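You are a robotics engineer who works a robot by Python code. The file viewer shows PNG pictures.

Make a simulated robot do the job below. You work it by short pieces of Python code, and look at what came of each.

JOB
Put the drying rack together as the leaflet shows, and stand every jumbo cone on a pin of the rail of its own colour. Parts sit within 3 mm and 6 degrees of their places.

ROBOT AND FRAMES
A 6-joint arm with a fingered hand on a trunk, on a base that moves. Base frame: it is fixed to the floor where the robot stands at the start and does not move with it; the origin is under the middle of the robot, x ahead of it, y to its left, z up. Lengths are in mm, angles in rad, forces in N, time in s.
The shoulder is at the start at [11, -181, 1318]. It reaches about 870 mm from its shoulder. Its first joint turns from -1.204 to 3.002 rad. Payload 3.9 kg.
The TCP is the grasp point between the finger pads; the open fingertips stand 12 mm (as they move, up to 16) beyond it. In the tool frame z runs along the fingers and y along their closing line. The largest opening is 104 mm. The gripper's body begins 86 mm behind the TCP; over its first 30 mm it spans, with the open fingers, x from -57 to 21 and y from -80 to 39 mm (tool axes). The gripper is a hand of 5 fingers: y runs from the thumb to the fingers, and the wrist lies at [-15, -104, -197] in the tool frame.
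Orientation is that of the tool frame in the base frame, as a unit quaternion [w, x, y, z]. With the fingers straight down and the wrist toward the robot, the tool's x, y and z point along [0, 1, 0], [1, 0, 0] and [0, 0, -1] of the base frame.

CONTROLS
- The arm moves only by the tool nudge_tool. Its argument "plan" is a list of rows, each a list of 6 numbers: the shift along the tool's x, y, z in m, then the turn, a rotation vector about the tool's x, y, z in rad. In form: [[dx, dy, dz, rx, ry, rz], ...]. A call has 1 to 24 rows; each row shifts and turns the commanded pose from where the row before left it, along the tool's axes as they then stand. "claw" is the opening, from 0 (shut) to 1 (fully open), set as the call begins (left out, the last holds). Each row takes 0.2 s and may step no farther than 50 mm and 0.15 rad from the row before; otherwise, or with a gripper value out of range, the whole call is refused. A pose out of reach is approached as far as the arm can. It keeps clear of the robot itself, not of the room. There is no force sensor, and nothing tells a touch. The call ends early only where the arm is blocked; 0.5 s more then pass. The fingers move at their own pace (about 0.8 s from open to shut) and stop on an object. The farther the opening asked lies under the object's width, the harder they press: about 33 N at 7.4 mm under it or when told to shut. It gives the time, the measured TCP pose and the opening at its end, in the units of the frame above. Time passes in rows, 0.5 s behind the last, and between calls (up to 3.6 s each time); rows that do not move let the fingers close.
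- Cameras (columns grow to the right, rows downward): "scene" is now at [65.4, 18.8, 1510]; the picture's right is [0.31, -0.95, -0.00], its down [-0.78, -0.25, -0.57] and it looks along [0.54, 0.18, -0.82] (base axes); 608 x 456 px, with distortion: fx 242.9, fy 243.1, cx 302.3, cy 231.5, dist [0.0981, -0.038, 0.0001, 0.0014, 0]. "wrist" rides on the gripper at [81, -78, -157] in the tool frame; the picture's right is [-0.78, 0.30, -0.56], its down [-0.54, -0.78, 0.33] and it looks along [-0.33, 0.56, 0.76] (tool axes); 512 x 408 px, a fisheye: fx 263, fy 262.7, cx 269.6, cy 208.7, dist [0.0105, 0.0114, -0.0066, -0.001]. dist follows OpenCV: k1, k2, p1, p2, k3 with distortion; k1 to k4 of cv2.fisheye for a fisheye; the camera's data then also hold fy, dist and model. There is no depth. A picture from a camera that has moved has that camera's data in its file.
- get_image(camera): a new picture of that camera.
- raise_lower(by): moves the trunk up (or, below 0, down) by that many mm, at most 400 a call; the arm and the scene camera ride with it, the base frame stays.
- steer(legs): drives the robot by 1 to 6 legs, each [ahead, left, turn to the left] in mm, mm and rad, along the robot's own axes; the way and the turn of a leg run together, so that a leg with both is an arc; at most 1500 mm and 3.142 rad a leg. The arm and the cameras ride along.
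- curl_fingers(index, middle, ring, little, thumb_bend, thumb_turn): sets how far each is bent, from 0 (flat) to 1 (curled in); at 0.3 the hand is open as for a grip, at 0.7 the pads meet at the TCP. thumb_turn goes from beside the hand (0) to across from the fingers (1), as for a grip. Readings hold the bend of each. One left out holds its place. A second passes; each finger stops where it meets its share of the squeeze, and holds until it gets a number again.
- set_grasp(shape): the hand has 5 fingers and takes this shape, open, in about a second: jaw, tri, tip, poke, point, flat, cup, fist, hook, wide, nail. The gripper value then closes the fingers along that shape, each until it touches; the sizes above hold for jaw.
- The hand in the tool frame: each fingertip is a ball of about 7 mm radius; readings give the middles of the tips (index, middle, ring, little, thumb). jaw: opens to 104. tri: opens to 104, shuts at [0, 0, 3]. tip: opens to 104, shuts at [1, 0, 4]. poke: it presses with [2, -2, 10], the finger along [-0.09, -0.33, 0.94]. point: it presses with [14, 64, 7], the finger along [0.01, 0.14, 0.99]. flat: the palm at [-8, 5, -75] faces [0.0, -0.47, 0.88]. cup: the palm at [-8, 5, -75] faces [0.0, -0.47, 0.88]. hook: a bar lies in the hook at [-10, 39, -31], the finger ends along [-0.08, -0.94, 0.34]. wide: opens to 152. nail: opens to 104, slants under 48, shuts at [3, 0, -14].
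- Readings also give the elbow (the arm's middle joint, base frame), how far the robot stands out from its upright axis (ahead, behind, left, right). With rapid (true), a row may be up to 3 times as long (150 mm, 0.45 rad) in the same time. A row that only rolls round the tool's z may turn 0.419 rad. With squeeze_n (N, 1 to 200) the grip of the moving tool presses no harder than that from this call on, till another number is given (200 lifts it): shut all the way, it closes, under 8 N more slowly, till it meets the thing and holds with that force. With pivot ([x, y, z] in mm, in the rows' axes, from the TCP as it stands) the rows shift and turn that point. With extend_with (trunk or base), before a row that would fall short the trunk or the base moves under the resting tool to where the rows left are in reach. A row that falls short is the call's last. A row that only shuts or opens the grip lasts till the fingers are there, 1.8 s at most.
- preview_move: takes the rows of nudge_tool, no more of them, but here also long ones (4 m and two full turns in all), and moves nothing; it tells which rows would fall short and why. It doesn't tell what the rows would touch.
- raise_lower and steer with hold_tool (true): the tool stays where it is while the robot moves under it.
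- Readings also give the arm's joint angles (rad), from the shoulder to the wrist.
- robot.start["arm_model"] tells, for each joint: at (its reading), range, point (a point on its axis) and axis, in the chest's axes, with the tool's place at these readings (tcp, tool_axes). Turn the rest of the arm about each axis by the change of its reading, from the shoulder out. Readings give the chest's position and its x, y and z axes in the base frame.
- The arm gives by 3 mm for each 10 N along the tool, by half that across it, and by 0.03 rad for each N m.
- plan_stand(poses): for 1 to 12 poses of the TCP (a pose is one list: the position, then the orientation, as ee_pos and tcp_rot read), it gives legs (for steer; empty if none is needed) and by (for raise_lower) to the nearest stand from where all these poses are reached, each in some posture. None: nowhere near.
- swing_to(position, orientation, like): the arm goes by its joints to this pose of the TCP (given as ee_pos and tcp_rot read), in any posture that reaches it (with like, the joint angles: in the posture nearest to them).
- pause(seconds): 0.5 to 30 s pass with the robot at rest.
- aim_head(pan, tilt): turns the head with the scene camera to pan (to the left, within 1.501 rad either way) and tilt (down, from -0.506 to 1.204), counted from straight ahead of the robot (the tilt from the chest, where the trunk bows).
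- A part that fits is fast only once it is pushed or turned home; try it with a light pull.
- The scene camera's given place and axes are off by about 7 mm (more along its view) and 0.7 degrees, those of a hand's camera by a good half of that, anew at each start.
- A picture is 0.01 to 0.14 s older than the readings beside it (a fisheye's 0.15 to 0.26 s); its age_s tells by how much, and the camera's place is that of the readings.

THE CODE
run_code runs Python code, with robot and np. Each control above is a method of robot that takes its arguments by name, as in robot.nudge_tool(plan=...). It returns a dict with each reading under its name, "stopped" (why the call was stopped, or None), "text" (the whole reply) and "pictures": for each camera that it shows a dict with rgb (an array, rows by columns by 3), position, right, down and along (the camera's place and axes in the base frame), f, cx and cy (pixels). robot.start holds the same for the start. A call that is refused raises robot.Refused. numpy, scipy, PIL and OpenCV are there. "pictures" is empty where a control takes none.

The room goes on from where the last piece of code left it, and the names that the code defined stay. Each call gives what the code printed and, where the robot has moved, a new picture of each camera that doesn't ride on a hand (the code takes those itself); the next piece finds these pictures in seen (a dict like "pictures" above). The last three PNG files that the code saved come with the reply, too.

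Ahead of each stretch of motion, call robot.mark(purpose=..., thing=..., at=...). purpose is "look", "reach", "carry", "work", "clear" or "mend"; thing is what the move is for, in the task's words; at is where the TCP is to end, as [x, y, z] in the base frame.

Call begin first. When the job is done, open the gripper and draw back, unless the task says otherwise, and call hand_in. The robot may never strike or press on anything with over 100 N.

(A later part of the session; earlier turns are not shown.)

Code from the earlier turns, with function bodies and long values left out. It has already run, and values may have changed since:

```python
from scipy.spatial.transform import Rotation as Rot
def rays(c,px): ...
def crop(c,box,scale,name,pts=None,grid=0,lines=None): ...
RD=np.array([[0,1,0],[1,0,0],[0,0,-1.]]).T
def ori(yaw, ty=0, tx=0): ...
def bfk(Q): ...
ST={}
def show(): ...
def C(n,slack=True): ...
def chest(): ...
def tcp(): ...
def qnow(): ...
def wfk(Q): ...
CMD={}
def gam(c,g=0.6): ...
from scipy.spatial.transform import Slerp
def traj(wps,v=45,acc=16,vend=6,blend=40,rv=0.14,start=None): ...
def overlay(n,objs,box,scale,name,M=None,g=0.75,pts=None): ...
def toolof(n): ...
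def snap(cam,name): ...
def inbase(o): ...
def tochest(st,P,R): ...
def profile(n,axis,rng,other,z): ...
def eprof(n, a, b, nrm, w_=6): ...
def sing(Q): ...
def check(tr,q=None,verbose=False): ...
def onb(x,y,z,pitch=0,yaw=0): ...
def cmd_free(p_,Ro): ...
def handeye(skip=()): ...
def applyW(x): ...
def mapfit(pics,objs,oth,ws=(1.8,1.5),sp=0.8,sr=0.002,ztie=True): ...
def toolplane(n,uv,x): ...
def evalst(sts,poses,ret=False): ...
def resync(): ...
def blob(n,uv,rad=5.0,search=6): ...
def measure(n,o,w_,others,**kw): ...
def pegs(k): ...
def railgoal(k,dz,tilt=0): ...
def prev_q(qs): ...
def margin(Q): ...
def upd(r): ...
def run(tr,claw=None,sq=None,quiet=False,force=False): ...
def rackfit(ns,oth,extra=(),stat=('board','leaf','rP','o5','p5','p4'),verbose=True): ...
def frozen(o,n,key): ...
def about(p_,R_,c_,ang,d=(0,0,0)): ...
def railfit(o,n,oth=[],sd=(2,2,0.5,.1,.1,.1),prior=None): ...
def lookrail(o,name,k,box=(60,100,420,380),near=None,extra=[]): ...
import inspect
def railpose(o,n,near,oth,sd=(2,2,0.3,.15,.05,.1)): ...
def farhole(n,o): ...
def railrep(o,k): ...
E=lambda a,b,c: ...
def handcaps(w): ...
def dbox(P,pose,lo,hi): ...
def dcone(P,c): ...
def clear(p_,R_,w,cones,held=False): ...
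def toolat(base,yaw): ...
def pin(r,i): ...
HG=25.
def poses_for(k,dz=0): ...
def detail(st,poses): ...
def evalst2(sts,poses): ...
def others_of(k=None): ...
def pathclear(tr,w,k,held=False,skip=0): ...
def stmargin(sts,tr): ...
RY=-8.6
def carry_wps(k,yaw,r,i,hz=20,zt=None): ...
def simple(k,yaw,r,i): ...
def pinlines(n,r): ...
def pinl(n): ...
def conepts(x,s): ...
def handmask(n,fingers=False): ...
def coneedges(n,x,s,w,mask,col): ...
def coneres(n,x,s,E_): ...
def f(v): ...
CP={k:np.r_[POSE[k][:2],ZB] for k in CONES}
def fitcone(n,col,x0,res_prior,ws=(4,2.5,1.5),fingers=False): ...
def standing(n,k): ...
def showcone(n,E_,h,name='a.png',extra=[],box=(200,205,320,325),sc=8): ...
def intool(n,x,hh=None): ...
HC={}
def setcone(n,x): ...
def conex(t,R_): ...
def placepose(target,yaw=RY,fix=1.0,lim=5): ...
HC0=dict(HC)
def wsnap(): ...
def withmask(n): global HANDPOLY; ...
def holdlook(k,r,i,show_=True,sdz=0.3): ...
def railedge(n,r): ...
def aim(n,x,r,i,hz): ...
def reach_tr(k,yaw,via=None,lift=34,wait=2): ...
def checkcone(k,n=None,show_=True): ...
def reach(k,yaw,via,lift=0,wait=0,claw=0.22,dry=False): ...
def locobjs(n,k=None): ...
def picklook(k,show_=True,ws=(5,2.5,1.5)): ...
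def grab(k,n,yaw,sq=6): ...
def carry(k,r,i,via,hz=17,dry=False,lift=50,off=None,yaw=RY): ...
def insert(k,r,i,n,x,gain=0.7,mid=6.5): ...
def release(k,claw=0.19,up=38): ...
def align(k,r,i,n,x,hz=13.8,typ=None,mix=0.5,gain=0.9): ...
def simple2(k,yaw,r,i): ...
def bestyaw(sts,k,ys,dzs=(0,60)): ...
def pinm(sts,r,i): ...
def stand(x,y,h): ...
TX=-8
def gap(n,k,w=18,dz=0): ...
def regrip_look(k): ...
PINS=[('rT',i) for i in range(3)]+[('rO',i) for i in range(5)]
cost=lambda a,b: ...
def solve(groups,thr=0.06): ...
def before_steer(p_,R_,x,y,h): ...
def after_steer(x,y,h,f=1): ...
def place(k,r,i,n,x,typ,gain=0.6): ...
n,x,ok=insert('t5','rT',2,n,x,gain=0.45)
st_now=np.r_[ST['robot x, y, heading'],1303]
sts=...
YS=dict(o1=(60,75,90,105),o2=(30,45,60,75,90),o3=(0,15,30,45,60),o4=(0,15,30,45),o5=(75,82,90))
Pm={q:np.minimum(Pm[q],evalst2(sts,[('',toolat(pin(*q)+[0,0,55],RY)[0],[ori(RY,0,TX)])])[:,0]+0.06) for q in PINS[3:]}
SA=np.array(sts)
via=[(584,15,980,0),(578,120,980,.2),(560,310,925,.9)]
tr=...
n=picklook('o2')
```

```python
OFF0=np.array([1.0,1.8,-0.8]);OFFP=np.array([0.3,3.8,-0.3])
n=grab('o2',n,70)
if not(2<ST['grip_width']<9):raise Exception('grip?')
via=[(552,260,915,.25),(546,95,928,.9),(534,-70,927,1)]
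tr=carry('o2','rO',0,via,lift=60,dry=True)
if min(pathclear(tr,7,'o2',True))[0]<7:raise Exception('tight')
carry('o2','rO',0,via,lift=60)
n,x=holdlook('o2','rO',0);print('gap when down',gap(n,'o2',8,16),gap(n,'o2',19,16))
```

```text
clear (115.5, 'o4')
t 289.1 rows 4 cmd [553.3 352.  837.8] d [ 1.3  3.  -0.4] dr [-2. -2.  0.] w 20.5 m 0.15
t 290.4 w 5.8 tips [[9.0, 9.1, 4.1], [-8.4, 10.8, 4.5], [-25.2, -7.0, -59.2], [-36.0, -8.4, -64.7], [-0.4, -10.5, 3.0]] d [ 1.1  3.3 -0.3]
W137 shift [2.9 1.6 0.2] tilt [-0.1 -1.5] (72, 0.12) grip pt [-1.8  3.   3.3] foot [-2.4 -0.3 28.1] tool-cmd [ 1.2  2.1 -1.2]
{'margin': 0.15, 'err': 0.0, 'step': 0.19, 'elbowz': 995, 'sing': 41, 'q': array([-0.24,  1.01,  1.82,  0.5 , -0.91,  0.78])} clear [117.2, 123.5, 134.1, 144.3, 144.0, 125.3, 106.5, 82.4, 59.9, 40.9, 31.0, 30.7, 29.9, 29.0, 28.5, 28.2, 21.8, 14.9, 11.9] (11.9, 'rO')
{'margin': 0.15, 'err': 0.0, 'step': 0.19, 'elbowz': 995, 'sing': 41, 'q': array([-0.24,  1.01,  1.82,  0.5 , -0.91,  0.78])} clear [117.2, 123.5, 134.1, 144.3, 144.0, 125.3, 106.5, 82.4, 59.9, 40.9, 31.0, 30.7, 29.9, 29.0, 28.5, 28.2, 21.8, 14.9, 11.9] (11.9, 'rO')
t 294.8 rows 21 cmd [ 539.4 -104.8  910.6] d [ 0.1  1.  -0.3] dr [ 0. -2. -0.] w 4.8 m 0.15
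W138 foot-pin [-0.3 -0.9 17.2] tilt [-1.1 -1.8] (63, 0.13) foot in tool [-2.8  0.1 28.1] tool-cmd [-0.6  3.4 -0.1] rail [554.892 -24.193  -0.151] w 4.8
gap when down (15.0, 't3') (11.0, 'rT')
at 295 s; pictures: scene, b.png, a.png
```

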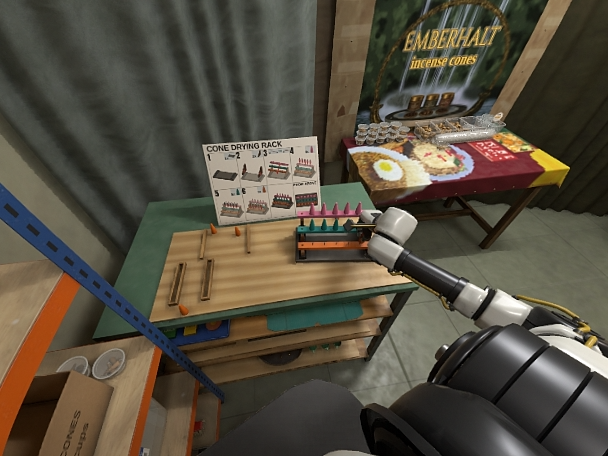

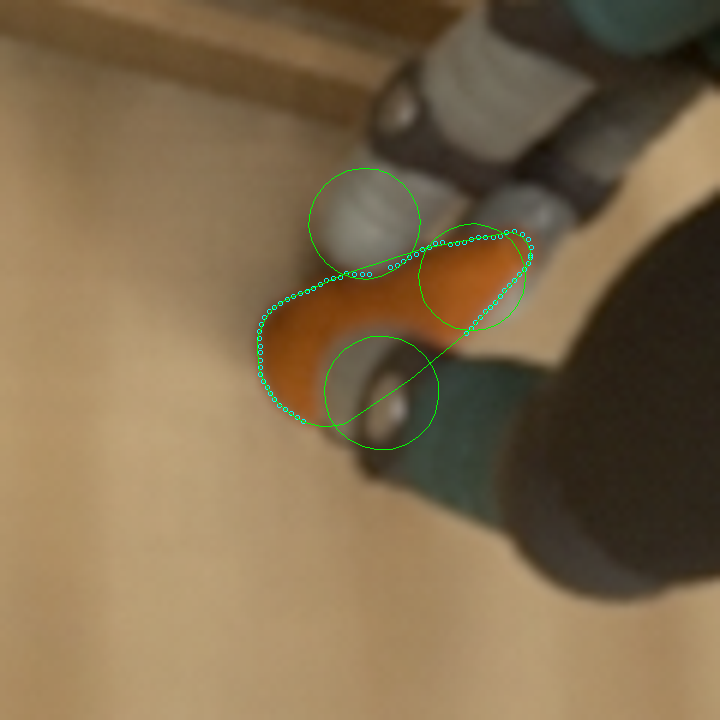

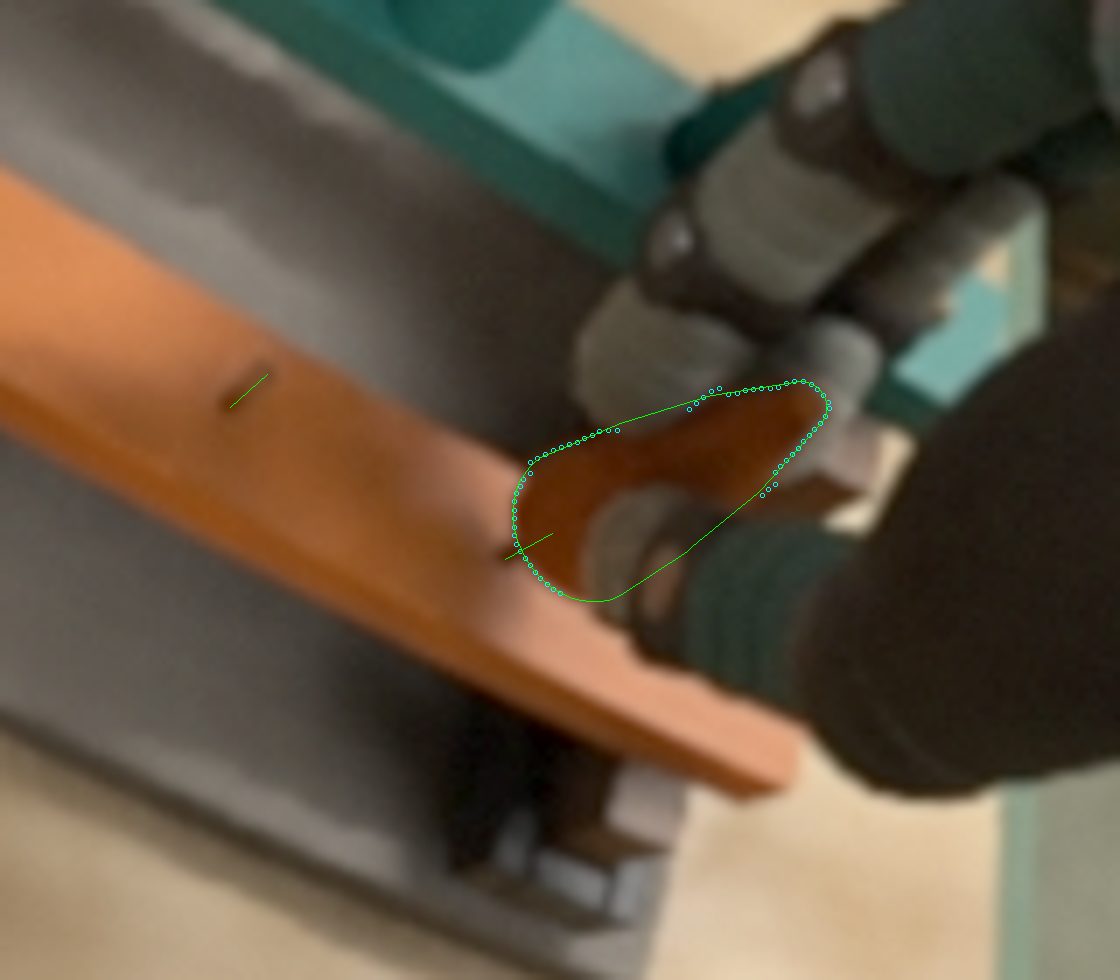

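```python
n,x,ok=insert('o2','rO',0,n,x,gain=0.6);print(ok)
if ok:
    print('gap',gap(n,'o2',19));n0=release('o2',claw=0.18);crop(gam(C(n0),.7),(60,100,400,380),4,'c.png')
x0_,y0_,_=ST['robot x, y, heading']
for h in(0.66,0.7,0.74,0.78):print(h,[bestyaw([(x0_,y0_,h,1303)],'o1',(y,),dzs=(0,60))[0].round(2)[0] for y in(80,90,100,110)])
print([(y,clear(*toolat(CP['o1'],y),22,others_of('o1'))) for y in(80,90,100,110)])
```

```text
t 296.0 rows 6 cmd [ 539.7 -104.3  899.9] d [-0.8  2.   0.1] dr [ 2. -4.  0.] w 4.8 m 0.69
W139 foot-pin [0.5 0.2 6.6] tilt [-1.2 -1.9] (57, 0.18) foot in tool [-2.8  0.2 28.2] tool-cmd [ 0.   3.9 -0. ] rail [554.914 -24.218  -0.151] w 4.8
  in-hand shift 0.1 turn 0.3
t 297.3 rows 4 cmd [ 539.5 -104.4  892.7] d [0.9 2.  1.7] dr [ 0. -5.  3.] w 4.6 m 0.72
W140 foot-pin [-0.5  0.9  1.7] tilt [ 0.2 -0. ] (66, 0.17) foot in tool [-2.3 -0.5 27.7] tool-cmd [-0.2  4.3  1.9] rail [554.9   -24.194  -0.152] w 4.6
True
gap (10.9, 'rT')
t 298.9 rows 5 cmd [ 539.5 -104.4  930.7] d [1.  3.2 0.6] dr [-3. -5. -0.] w 17.9 m 0.64
W141 o2 on rO 0 [-0.4  0.3  1.7] [0.2 0.7] (64, 0.18)
0.66 [np.float64(-0.01), np.float64(0.05), np.float64(0.09), np.float64(0.13)]
0.7 [np.float64(0.03), np.float64(0.09), np.float64(0.13), np.float64(0.17)]
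0.74 [np.float64(0.08), np.float64(0.13), np.float64(0.17), np.float64(0.21)]
0.78 [np.float64(0.11), np.float64(0.17), np.float64(0.21), np.float64(0.24)]
[(80, (45.7, 'shelf')), (90, (44.0, 'shelf')), (100, (42.6, 'shelf')), (110, (42.5, 'shelf'))]
at 299 s; pictures: scene, a.png, c.png
```

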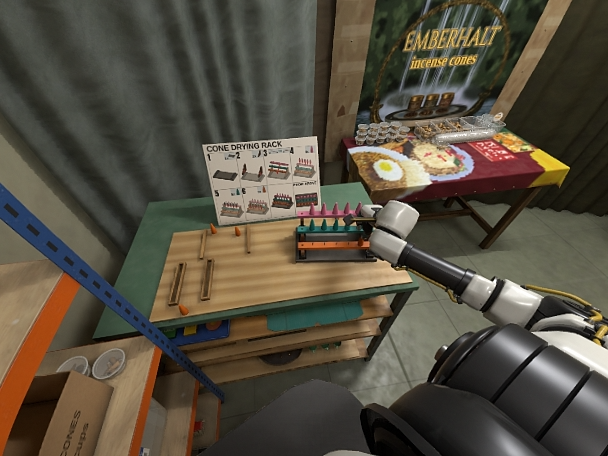

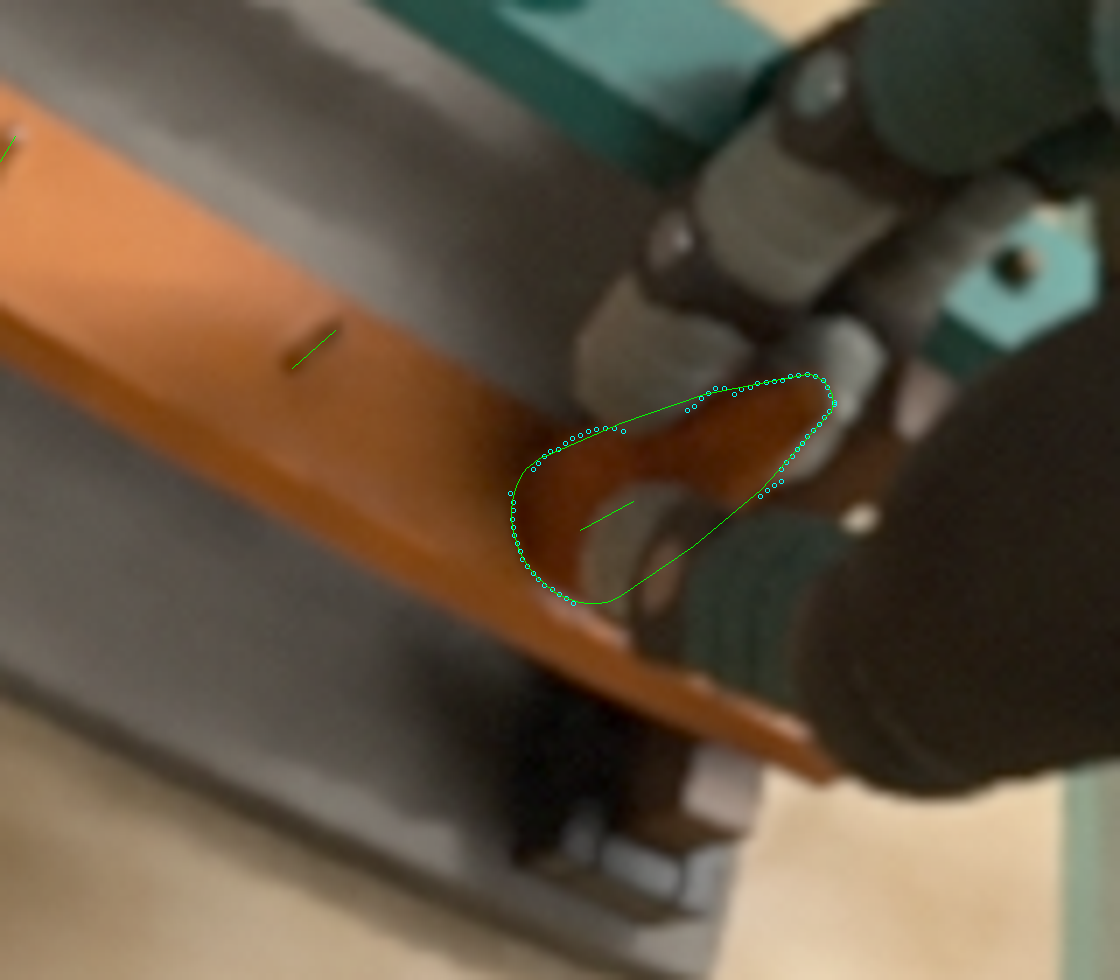

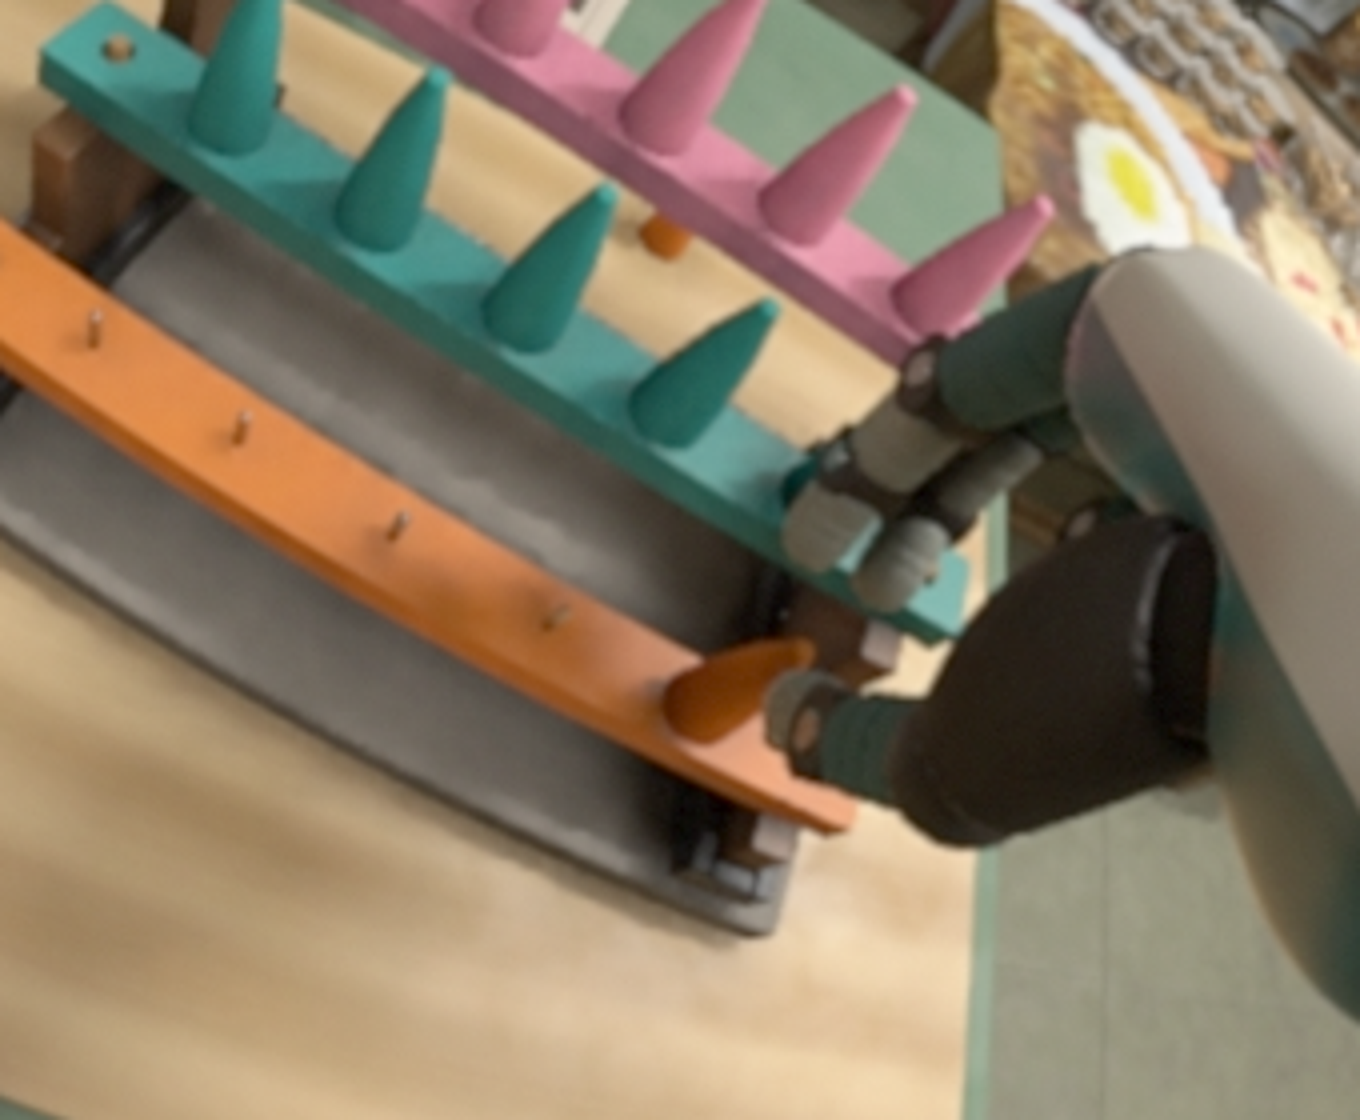

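```python
S5=(x0_,y0_,0.73)
ph,Rh=toolat(CP['o1']+[6,-30,70],92);pb,Rb=before_steer(ph,Rh,*S5);print(pb.round())
sl=Slerp([0,1],Rot.from_matrix([CMD['R'],Rb]))
tr=traj([([528,-40,932],sl(.05).as_matrix()),([520,90,930],sl(.4).as_matrix()),(pb,Rb)],v=46,acc=14,vend=8,blend=60);ck=check(tr);cl=pathclear(tr,22,None);print(ck,[c_[0] for c_ in cl])
if ck['margin']<0.04 or min(cl)[0]<8:raise Exception('replan')
robot.mark(purpose='reach',thing='orange cone',at=(CP['o1']+[0,0,28]).round().tolist())
run(tr,claw=0.22)
n,off=stand(*S5)
overlay(n,locobjs(n),(0,0,512,408),2.5,'b.png')
```

```text
[484. 254. 907.]
{'margin': 0.21, 'err': 0.0, 'step': 0.23, 'elbowz': 997, 'sing': 42, 'q': array([ 0.38,  0.05,  1.71,  0.63, -1.64, -0.85])} [14.3, 17.9, 32.3, 40.7, 48.0, 55.8, 57.8, 61.4, 75.5, 94.4, 111.0, 128.0, 139.5, 144.2]
t 302.1 rows 14 cmd [484.  254.2 906.8] d [ 0.4  2.6 -1.5] dr [-4.  0.  2.] w 21.5 m 0.21
t 303.7 tcp [433.8, 434.7, 906.5] q [0.0, -0.019, 0.997, 0.069] w 21.5 base [-41.8, 204.3, 0.736] chest [-57.9, 183.8, 1302.8] J [ 0.304  0.063  1.782  0.634 -1.511 -0.728]
W142 tool-cmd [ 1.  -0.9 -1.7] rot [-1. -0.  1.] 92 0.11
at 304 s; pictures: scene, b.png
```

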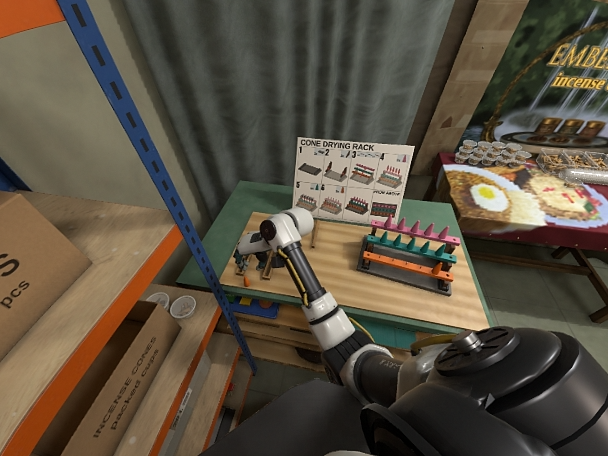

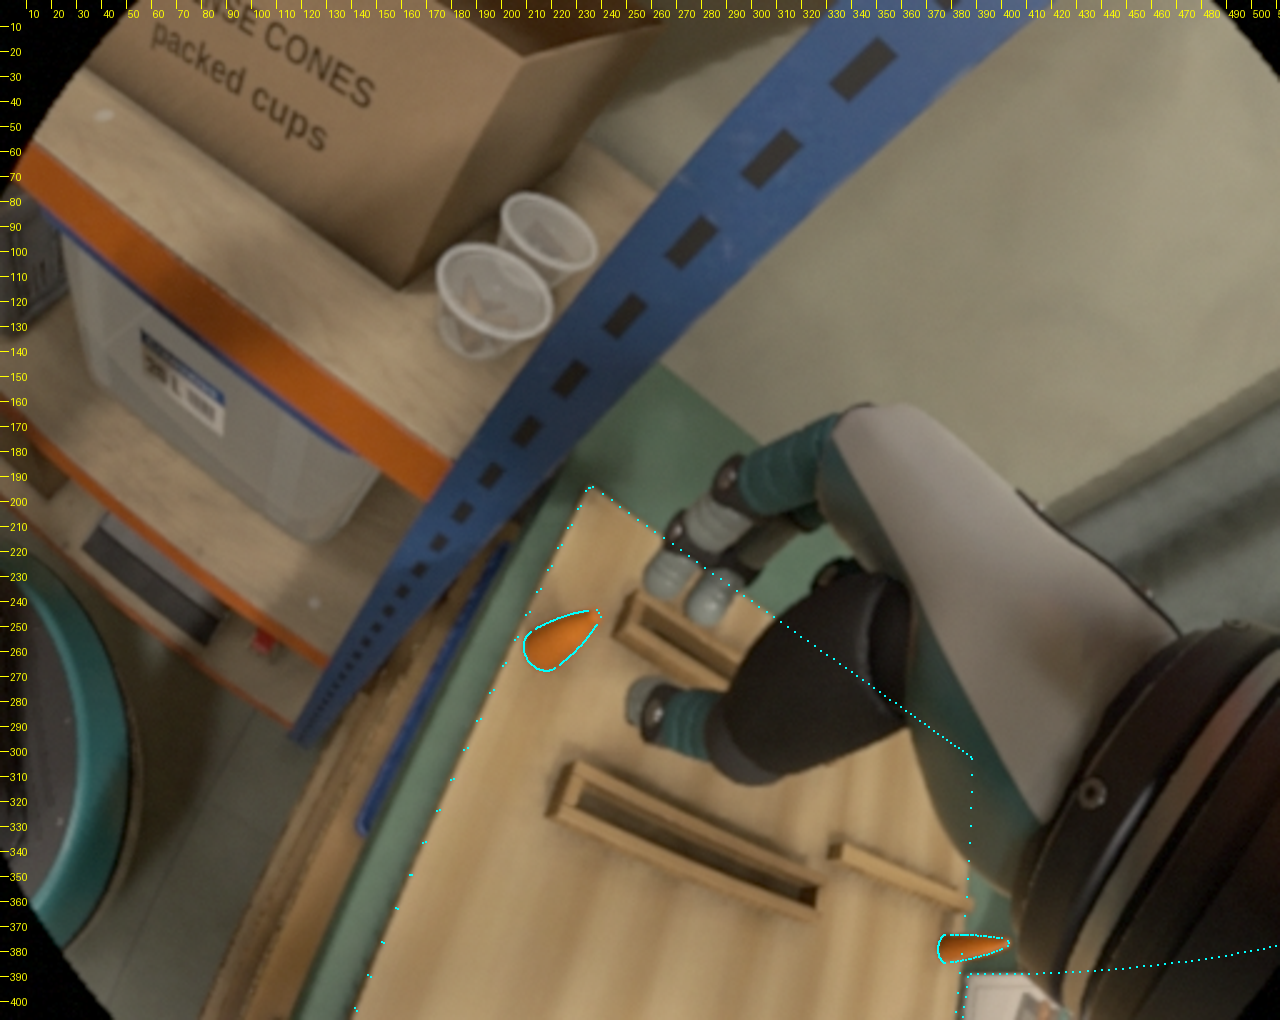

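```python
c=C(n)
for uv in([262,143],[335,72],[215,135],[280,52]):
    d=rays(c,uv)[0];print((c['position']+d*(530-c['position'][1])/d[1]).round())
OFF0=np.r_[off[:2]*.7,-1.2]
reach('o1',92,via=[])
n=picklook('o1')
```

```text
[390. 530. 913.]
[ 390.  530. 1006.]
[351. 530. 886.]
[350. 530. 989.]
{'margin': 0.14, 'err': 0.0, 'step': 0.15, 'elbowz': 1007, 'sing': 99, 'q': array([ 0.39, -0.02,  1.56,  0.55, -1.53, -0.93])} clear [38.3, 24.2, 12.8, 11.0] (11.0, 'o1')
t 304.9 rows 6 cmd [427.4 460.6 868. ] d [ 0.4 -0.7  0. ] dr [-1. -3.  3.] w 21.5 m 0.14
W143 o1 moved [-0.3  0.2] (81, 0.13) in tool [ 1.1 -1.1 34. ] tool-cmd [ 1.5 -2.3 -0.7] loc 18 0.08
at 305 s; pictures: scene, a.png
```

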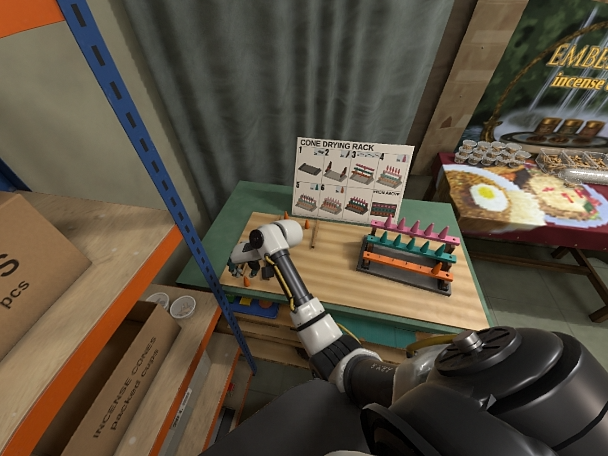

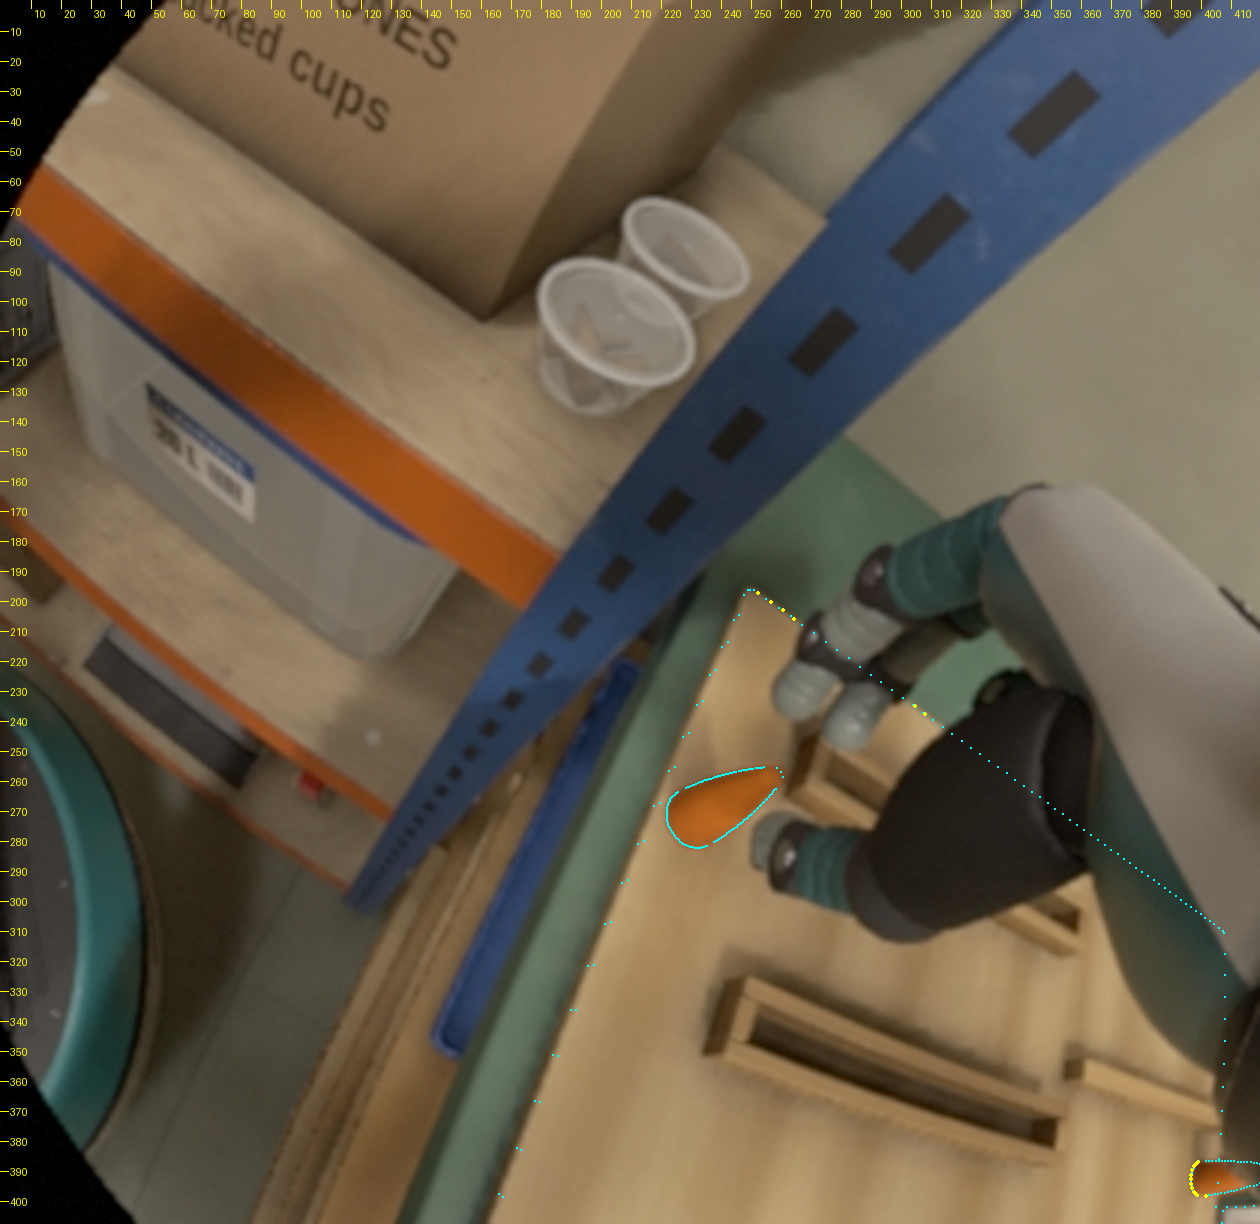

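```python
OFF0=np.array([1.0,-1.3,-0.9])
n=grab('o1',n,92)
if not(2<ST['grip_width']<9):raise Exception('grip?')
YS3=dict(o3=(15,30,45),o4=(15,30,45))
sts=[(x,y,h,1303) for x in(70,85) for y in(120,140,160,180) for h in(0.5,0.54,0.58,0.62,0.66)]
b3=bestyaw(sts,'o3',YS3['o3'],dzs=(0,45));b4=bestyaw(sts,'o4',YS3['o4'],dzs=(0,45));p3_=pinm(sts,'rO',3);p4_=pinm(sts,'rO',4);p2_=pinm(sts,'rO',2)
for j,s_ in enumerate(sts):
    if min(b3[0][j],p3_[j])>0.03:print(s_,b3[0][j].round(2),b3[1][j],b4[0][j].round(2),b4[1][j],'pins 4,3,2',p4_[j].round(2),p3_[j].round(2),p2_[j].round(2))
```

```text
clear (41.1, 'shelf')
t 306.0 rows 4 cmd [426.5 462.  837.6] d [-1.9 -0.8 -1.6] dr [-1. -1.  3.] w 21.5 m 0.14
t 307.2 w 6.0 tips [[8.6, 10.2, 4.0], [-8.5, 11.2, 3.9], [-24.7, -7.7, -57.3], [-35.9, -8.3, -63.6], [-0.2, -9.9, 3.1]] d [-1.5 -1.  -1.5]
W144 shift [-0.2  1.9  0.2] tilt [ 1.1 -0.6] (74, 0.2) grip pt [-0.5  2.   3.1] foot [-0.8 -1.  27.9] tool-cmd [ 0.3 -1.  -1.1]
(70, 140, 0.62, 1303) 0.06 30 0.28 45 pins 4,3,2 0.22 0.07 -0.47
(70, 160, 0.58, 1303) 0.12 30 0.27 45 pins 4,3,2 0.21 0.05 -0.53
(70, 180, 0.5, 1303) 0.06 30 0.23 45 pins 4,3,2 0.24 0.12 -0.34
(85, 120, 0.62, 1303) 0.05 30 0.23 45 pins 4,3,2 0.14 0.15 -0.31
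(85, 120, 0.66, 1303) 0.16 30 0.26 45 pins 4,3,2 0.21 0.09 -0.35
(85, 140, 0.58, 1303) 0.12 30 0.22 45 pins 4,3,2 0.18 0.13 -0.37
(85, 140, 0.62, 1303) 0.16 30 0.25 45 pins 4,3,2 0.21 0.06 -0.46
(85, 160, 0.5, 1303) 0.08 30 0.17 45 pins 4,3,2 0.14 0.17 -0.06
(85, 160, 0.54, 1303) 0.12 30 0.21 45 pins 4,3,2 0.22 0.11 -0.34
(85, 180, 0.5, 1303) 0.12 45 0.2 45 pins 4,3,2 0.23 0.09 -0.36
at 307 s; pictures: scene, b.png
```

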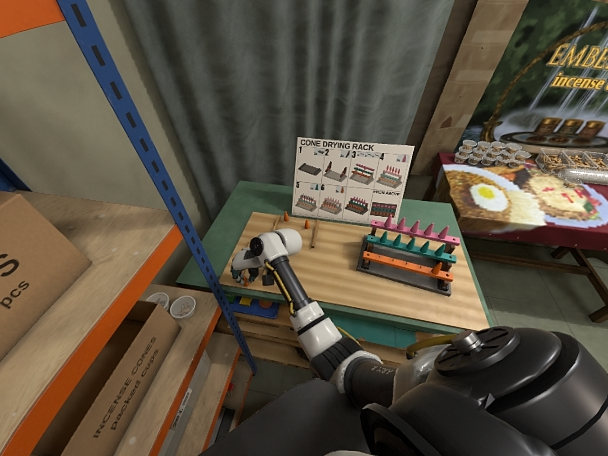

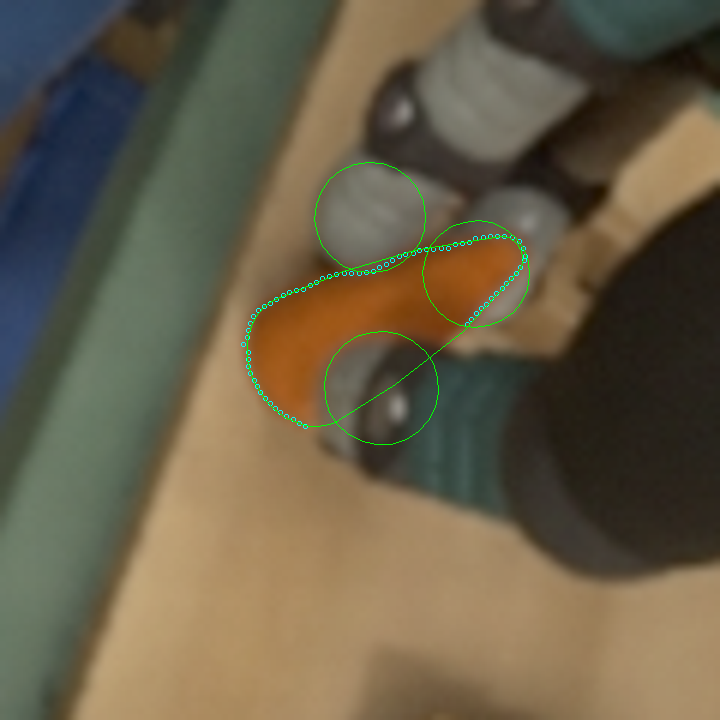

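```python
robot.mark(purpose='carry',thing='orange cone',at=(pin('rO',3)+[0,0,28]).round().tolist())
p0=CMD['p'].copy();R0=CMD['R'].copy()
tr=traj([(p0+[0,0,45],R0),(p0+[18,-45,80],ori(80,0,TX))],v=36,acc=11,vend=10,blend=30);ck=check(tr);print(ck,min(pathclear(tr,7,'o1',True)))
run(tr)
n,off=stand(80,155,0.555)
OFFP=np.r_[off[:2],-0.3]
n,x=holdlook('o1','rO',3,show_=False)
via=[(560,130,926,.75),(553,50,926,1)]
tr=carry('o1','rO',3,via,lift=0,dry=True);print(np.array([t[0] for t in tr]).round())
```

```text
{'margin': -0.26, 'err': 22.4, 'step': 1.76, 'elbowz': 1020, 'sing': 92, 'q': array([ 0.34, -0.4 ,  1.53, -0.92, -1.47,  0.9 ])} (41.8, 'shelf')
Traceback (most recent call last):
  File "code158", line 4, in <module>
    run(tr)
    ~~~^^^^
  File "code61", line 13, in run
    if (ck['err']>3 or ck['sing']<10) and not force: raise Exception('unreachable '+str(ck))
                                                     ^^^^^^^^^^^^^^^^^^^^^^^^^^^^^^^^^^^^^^^
Exception: unreachable {'margin': -0.26, 'err': 22.4, 'step': 1.76, 'elbowz': 1020, 'sing': 92, 'q': array([ 0.34, -0.4 ,  1.53, -0.92, -1.47,  0.9 ])}
at 307 s; pictures: none, as the robot has not moved
```

```python
show();print(qnow());check(tr,verbose=True)
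for p_,R_ in tr:print(p_.round(),np.degrees(Rot.from_matrix(R_@RD.T).as_rotvec()).round())
```

```text
t 307.2 tcp [425.0, 461.0, 836.1] q [0.0, -0.019, 0.997, 0.069] w 6.0 base [-41.8, 204.3, 0.736] chest [-57.9, 184.2, 1302.8] J [ 0.305 -0.016  1.559  0.574 -1.333 -0.862]
[ 0.305 -0.016  1.559  0.574 -1.333 -0.862]
[426. 462. 846.] [ 0.29 -0.4   1.33 -0.9  -1.21  0.9 ] [9.5] 92
[427. 462. 864.] [ 0.3  -0.4   1.38 -0.9  -1.25  0.86] [18.6] 94
[430. 454. 887.] [ 0.31 -0.4   1.44 -0.9  -1.31  0.83] [22.4] 98
[437. 436. 903.] [ 0.32 -0.4   1.49 -0.91 -1.39  0.87] [13.] 102
[442. 423. 913.] [ 0.33 -0.4   1.52 -0.92 -1.44  0.89] [4.2] 103
[444. 417. 918.] [ 0.34 -0.4   1.53 -0.92 -1.47  0.9 ] [0.] 104
[426. 462. 846.] [ 6. -6. 92.]
[427. 462. 864.] [ 6. -6. 92.]
[430. 454. 887.] [ 6. -6. 90.]
[437. 436. 903.] [ 6. -6. 85.]
[442. 423. 913.] [ 6. -7. 81.]
[444. 417. 918.] [ 6. -7. 80.]
at 307 s; pictures: none, as the robot has not moved
```

```python
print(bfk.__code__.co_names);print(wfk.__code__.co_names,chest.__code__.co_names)
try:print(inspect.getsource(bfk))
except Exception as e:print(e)
am=robot.start['arm_model'];print(np.array(am['tool_axes']))
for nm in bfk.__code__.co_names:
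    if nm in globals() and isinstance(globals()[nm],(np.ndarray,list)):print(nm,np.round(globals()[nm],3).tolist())
```

```text
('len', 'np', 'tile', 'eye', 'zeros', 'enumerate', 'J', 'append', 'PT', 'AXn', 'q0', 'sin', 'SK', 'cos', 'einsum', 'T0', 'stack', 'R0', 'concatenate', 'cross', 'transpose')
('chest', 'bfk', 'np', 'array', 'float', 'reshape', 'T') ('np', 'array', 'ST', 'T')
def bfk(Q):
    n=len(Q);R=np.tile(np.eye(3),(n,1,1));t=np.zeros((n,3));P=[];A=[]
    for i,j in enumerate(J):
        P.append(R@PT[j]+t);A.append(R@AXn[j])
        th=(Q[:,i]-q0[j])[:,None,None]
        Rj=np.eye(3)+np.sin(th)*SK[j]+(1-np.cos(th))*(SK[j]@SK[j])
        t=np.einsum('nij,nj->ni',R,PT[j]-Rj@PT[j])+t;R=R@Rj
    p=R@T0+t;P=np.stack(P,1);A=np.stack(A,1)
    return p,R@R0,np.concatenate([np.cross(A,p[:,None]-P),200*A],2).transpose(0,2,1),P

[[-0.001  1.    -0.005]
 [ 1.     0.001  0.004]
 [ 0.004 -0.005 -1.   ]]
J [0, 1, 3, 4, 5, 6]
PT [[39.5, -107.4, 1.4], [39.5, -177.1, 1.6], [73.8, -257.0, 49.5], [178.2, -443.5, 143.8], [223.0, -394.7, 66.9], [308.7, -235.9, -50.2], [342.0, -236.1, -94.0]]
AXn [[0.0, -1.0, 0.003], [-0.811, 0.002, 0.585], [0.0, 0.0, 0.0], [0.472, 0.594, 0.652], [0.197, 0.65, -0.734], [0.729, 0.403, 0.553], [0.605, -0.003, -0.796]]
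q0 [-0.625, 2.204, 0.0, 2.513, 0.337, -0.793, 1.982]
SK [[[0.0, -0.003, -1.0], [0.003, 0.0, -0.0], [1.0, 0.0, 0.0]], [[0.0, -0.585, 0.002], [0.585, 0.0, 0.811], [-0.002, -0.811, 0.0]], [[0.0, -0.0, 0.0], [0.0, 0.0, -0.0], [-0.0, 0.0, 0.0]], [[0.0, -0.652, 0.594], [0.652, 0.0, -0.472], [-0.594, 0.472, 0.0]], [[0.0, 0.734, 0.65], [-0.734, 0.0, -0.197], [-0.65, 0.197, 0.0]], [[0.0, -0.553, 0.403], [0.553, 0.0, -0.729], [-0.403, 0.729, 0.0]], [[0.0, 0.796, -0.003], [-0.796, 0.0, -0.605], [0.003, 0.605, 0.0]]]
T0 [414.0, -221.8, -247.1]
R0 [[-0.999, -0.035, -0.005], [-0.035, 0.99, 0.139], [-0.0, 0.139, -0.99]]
at 307 s; pictures: none, as the robot has not moved
```

```python
RTOOL0=Rot.from_matrix(np.array(am['tool_axes']).T).as_matrix()
exec(inspect.getsource(bfk).replace('R@R0','R@RTOOL0'))
p_,R_,_=wfk(qnow());print(p_.round(1),tcp()[0],np.degrees(Rot.from_matrix(R_[0]@tcp()[1].T).as_rotvec()).round(2))
print(check(tr))
st_now=np.r_[ST['robot x, y, heading'],1303]
sts=[tuple(st_now)]+[(st_now[0],st_now[1],h,1303) for h in np.arange(0.4,0.72,0.05)]+[(x,y,h,1303) for x in(-15,10,35,60,82) for y in(-70,-40,-10,20,50,80,120,160,200) for h in np.round(np.arange(0.24,0.95,0.06),3)]
YS=dict(o3=(0,15,30,45,60),o4=(0,15,30,45),o5=(75,82,90))
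B={k:bestyaw(sts,k,YS[k],dzs=(0,45)) for k in YS};B['o1']=(np.r_[1.,np.zeros(len(sts)-1)],np.zeros(len(sts)))
Pm={q:pinm(sts,*q) for q in PINS[4:]}
Pm={q:np.minimum(Pm[q],evalst2(sts,[('',toolat(pin(*q)+[0,0,55],RY)[0],[ori(RY,0,TX)])])[:,0]+0.06) for q in PINS[4:]}
SA=np.array(sts);CM=cost(SA,SA)
def solve2(thr):
    import itertools
    best=[]
    for ks in itertools.permutations(['o3','o4','o5']):
        for ps in itertools.permutations(PINS[4:]):
            ev=[('pin',ps[0])]
            for k,q in zip(ks,ps[1:]):ev+=[('pick',k),('pin',q)]
            c_=np.r_[0,np.full(len(sts)-1,1e3)];bp=[]
            for t_,o in ev:
                T=c_[:,None]+CM;bp.append(T.argmin(0));m=Pm[o] if t_=='pin' else B[o][0];c_=np.where(m>thr,T.min(0)+0.5*np.clip(0.2-m,0,1),1e3)
            j=c_.argmin();path=[j]
            for b in bp[:0:-1]:path.append(b[path[-1]])
            best.append((c_[j],ev,path[::-1]))
    best.sort(key=lambda a:a[0]);c_,ev,path=best[0];print('thr',thr,c_)
    for (t_,o),j in zip(ev,path):print('  ',o,SA[j,:3],(Pm[o][j] if t_=='pin' else B[o][0][j]).round(2),'' if t_=='pin' else B[o][1][j])
for thr in(0.06,0.11):solve2(thr)
```

```text
[[424.4 464.1 838.2]] [425.  461.  836.1] [-0.12 -0.03 -0.09]
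{'margin': 0.14, 'err': 0.0, 'step': 0.11, 'elbowz': 990, 'sing': 88, 'q': array([ 0.24,  0.08,  1.88,  0.53, -1.45, -0.54])}
thr 0.06 2.7072590849587823
   ('rO', 3) [ 60.   120.     0.72] 0.09 
   o3 [ 60.   120.     0.72] 0.17 45
   ('rO', 4) [ 60.   120.     0.72] 0.25 
   o4 [60.   50.    0.66] 0.2 45
   ('rO', 1) [60.   50.    0.66] 0.16 
   o5 [60.   50.    0.66] 0.16 75
   ('rO', 2) [60.   50.    0.66] 0.17 
thr 0.11 2.7409185871000368
   ('rO', 3) [ 60.  160.    0.6] 0.12 
   o3 [ 60.  160.    0.6] 0.17 30
   ('rO', 4) [ 60.  160.    0.6] 0.26 
   o4 [ 60.  160.    0.6] 0.27 45
   ('rO', 1) [82.  80.   0.6] 0.11 
   o5 [82.  80.   0.6] 0.19 75
   ('rO', 2) [82.  80.   0.6] 0.17
at 307 s; pictures: none, as the robot has not moved
```

```python
run(tr)
n,off=stand(60,152,0.612)
OFFP=np.r_[off[:2],-0.3]
n,x=holdlook('o1','rO',3,show_=False)
via=[(560,130,926,.75),(553,50,926,1)]
tr=carry('o1','rO',3,via,lift=0,dry=True);print(np.array([t[0] for t in tr]).round())
```

```text
t 308.8 rows 6 cmd [444.5 417.  917.6] d [ 0.3 -2.6 -2.5] dr [ 3. -0. -0.] w 4.4 m 0.14
t 310.7 tcp [567.6, 299.4, 915.8] q [0.011, 0.147, 0.987, 0.069] w 4.2 base [60.1, 152.8, 0.608] chest [39.8, 132.3, 1302.3] J [ 0.241  0.073  1.883  0.522 -1.449 -0.543]
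W145 tool-cmd [ 2.3  0.1 -1.3] rot [ 2. -0. -5.] 155 0.08
Traceback (most recent call last):
  File "code162", line 4, in <module>
    n,x=holdlook('o1','rO',3,show_=False)
        ~~~~~~~~^^^^^^^^^^^^^^^^^^^^^^^^^
  File "code105", line 13, in holdlook
    M2,a,b=refit(r,[n],sd=(.4,.4,.01,1e-4,1e-4,.003),ws=(2,1.5),others=[o for o in ALL if o!=r])
           ~~~~~^^^^^^^^^^^^^^^^^^^^^^^^^^^^^^^^^^^^^^^^^^^^^^^^^^^^^^^^^^^^^^^^^^^^^^^^^^^^^^^^
  File "code31", line 4, in refit
    r_=np.concatenate([m['r'] for m in M]);return M,len(r_),round(float(np.median(np.abs(r_))),2)
ValueError: need at least one array to concatenate
at 311 s; pictures: scene
```

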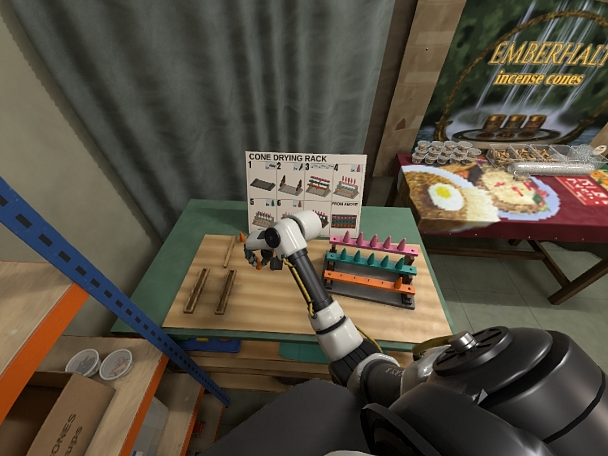

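```python
def inhand(k,n):
    t,R_=toolof(n);x0=conex(t,R_)
    def pri(x):
        bt=(x[:3]-t)@R_;gp=intool(n,x)-(HC0['b']+HG*HC0['a'])
        return np.r_[(bt[2]-HC0['b'][2])/.3,gp[:2]/1.0,(x[3:]-x0[3:])/.05]
    x,E_,h,q=fitcone(n,k[0],x0,pri,ws=(3,2,1.5));setcone(n,x);print('tilt',np.degrees(x[3:]).round(1),q,HC['b'].round(1))
inhand('o1','W145')
OFFP=np.array([1.5,1.2,-0.5])
via=[(560,130,926,.75),(553,50,926,1)]
tr=carry('o1','rO',3,via,lift=0,dry=True);ck=check(tr)
if min(pathclear(tr,7,'o1',True))[0]<7 or ck['margin']<0.02 or ck['sing']<22:raise Exception('tight')
carry('o1','rO',3,via,lift=0)
n,x=holdlook('o1','rO',3);print('gap when down',gap(n,'o1',8,16),gap(n,'o1',19,16))
```

```text
tilt [ 0.9 -0.6] (69, 0.1) [-1.3  0.  27.8]
{'margin': 0.1, 'err': 0.0, 'step': 0.18, 'elbowz': 974, 'sing': 44, 'q': array([-0.41,  0.56,  2.23, -0.17, -1.36,  1.11])} clear [138.2, 137.5, 132.1, 125.9, 108.1, 89.6, 69.4, 50.8, 34.4, 27.2, 27.1, 27.2, 23.1, 14.8, 11.8] (11.8, 'rO')
{'margin': 0.1, 'err': 0.0, 'step': 0.18, 'elbowz': 974, 'sing': 44, 'q': array([-0.41,  0.56,  2.23, -0.17, -1.36,  1.11])} clear [138.2, 137.5, 132.1, 125.9, 108.1, 89.6, 69.4, 50.8, 34.4, 27.2, 27.1, 27.2, 23.1, 14.8, 11.8] (11.8, 'rO')
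t 314.5 rows 17 cmd [556.2  15.8 910.6] d [-0.9  1.1 -1.3] dr [-3.  1. -2.] w 3.9 m 0.1
W147 foot-pin [-2.7  0.8 16.6] tilt [ 0.5 -1.1] (68, 0.14) foot in tool [-1.1 -0.2 27.9] tool-cmd [-0.8  2.2 -0.9] rail [555.059 -24.271  -0.15 ] w 3.9
gap when down (16.0, 't4') (12.1, 'rT')
at 314 s; pictures: scene, a.png
```

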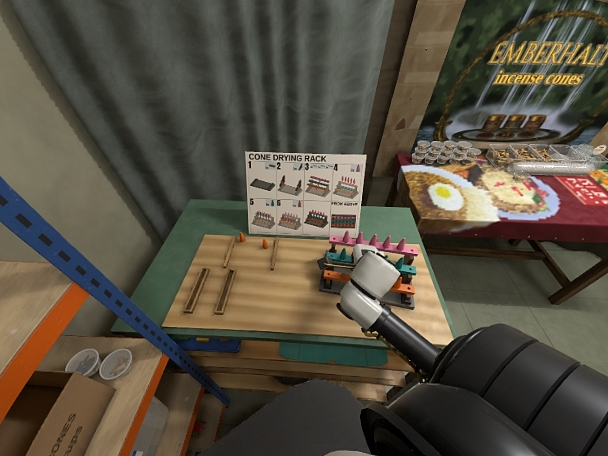

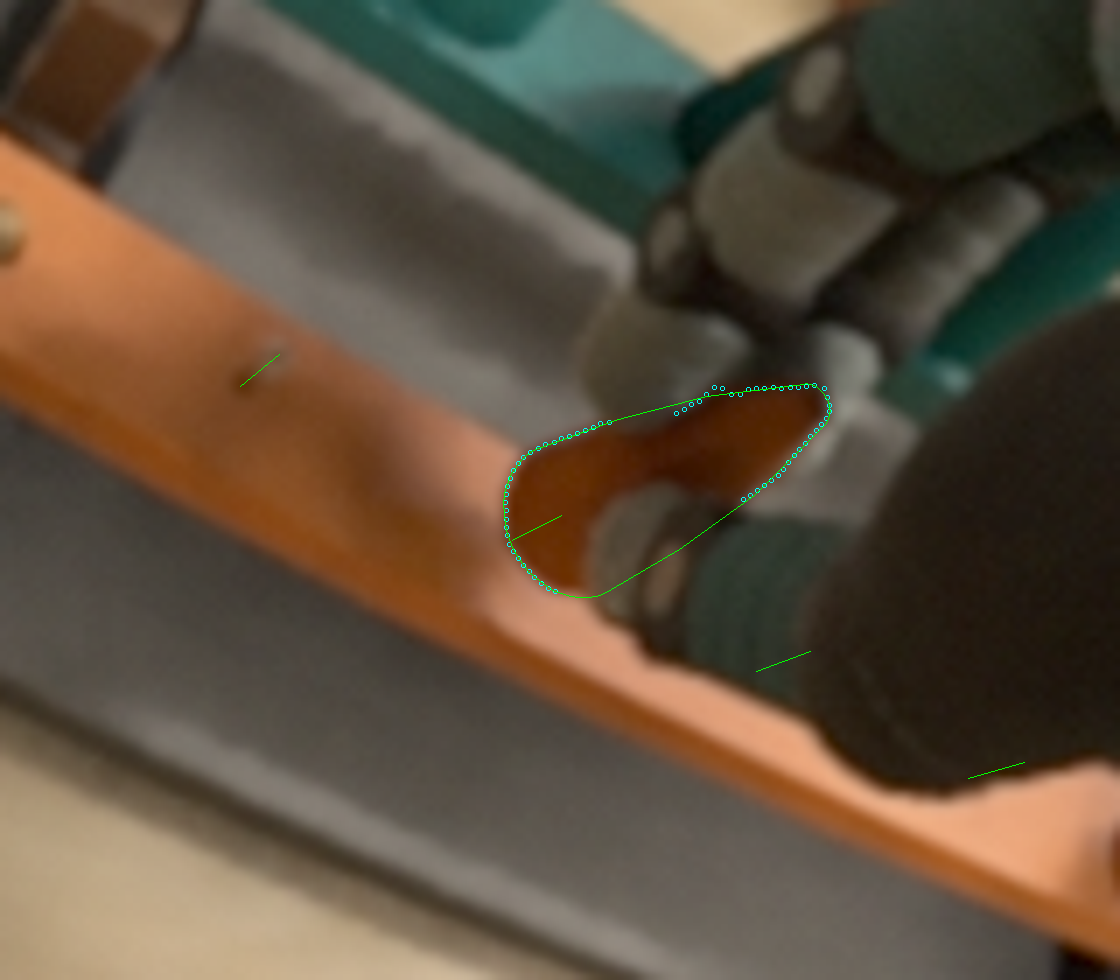

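```python
n,x,ok=place('o1','rO',3,n,x,typ=(-0.2,2.0,0));print(ok)
```

```text
t 316.0 rows 4 cmd [558.1  14.9 908.3] d [-0.3  0.6 -0.1] dr [-3.  1. -2.] w 4.4 m 0.29
W148 foot-pin [-1.2 -0.  14.2] tilt [ 0.7 -0.7] (70, 0.14) foot in tool [-1.  -0.2 27.8] tool-cmd [-1.4  1.9 -1. ] rail [555.052 -24.298  -0.149] w 4.4
t 317.1 rows 5 cmd [558.8  14.8 900.7] d [-0.   1.5 -0.2] dr [-3.  1. -2.] w 4.5 m 0.3
W149 foot-pin [0.5 1.2 6.3] tilt [ 0.6 -0.2] (67, 0.17) foot in tool [-0.9 -0.5 27.5] tool-cmd [ 0.1  2.9 -1.6] rail [555.023 -24.262  -0.149] w 4.5
  in-hand shift 0.5 turn 0.4
t 318.1 rows 4 cmd [558.6  14.4 893.8] d [-0.7  0.7  1.3] dr [-0. -2. -1.] w 4.8 m 0.33
W150 foot-pin [-0.3  0.5  1.4] tilt [ 0.3 -0.4] (61, 0.21) foot in tool [-1.1 -0.4 27.5] tool-cmd [-0.7  2.8  0.3] rail [555.082 -24.235  -0.149] w 4.8
gap (10.3, 'rT')
t 319.5 rows 5 cmd [558.6  14.4 931.8] d [-1.7  0.3 -0. ] dr [ 0.  1. -3.] w 17.4 m 0.24
W151 o1 on rO 3 [-0.1 -0.6  0.9] [1.1 0.6] (71, 0.16)
True
at 320 s; pictures: scene, a.png, c.png
```

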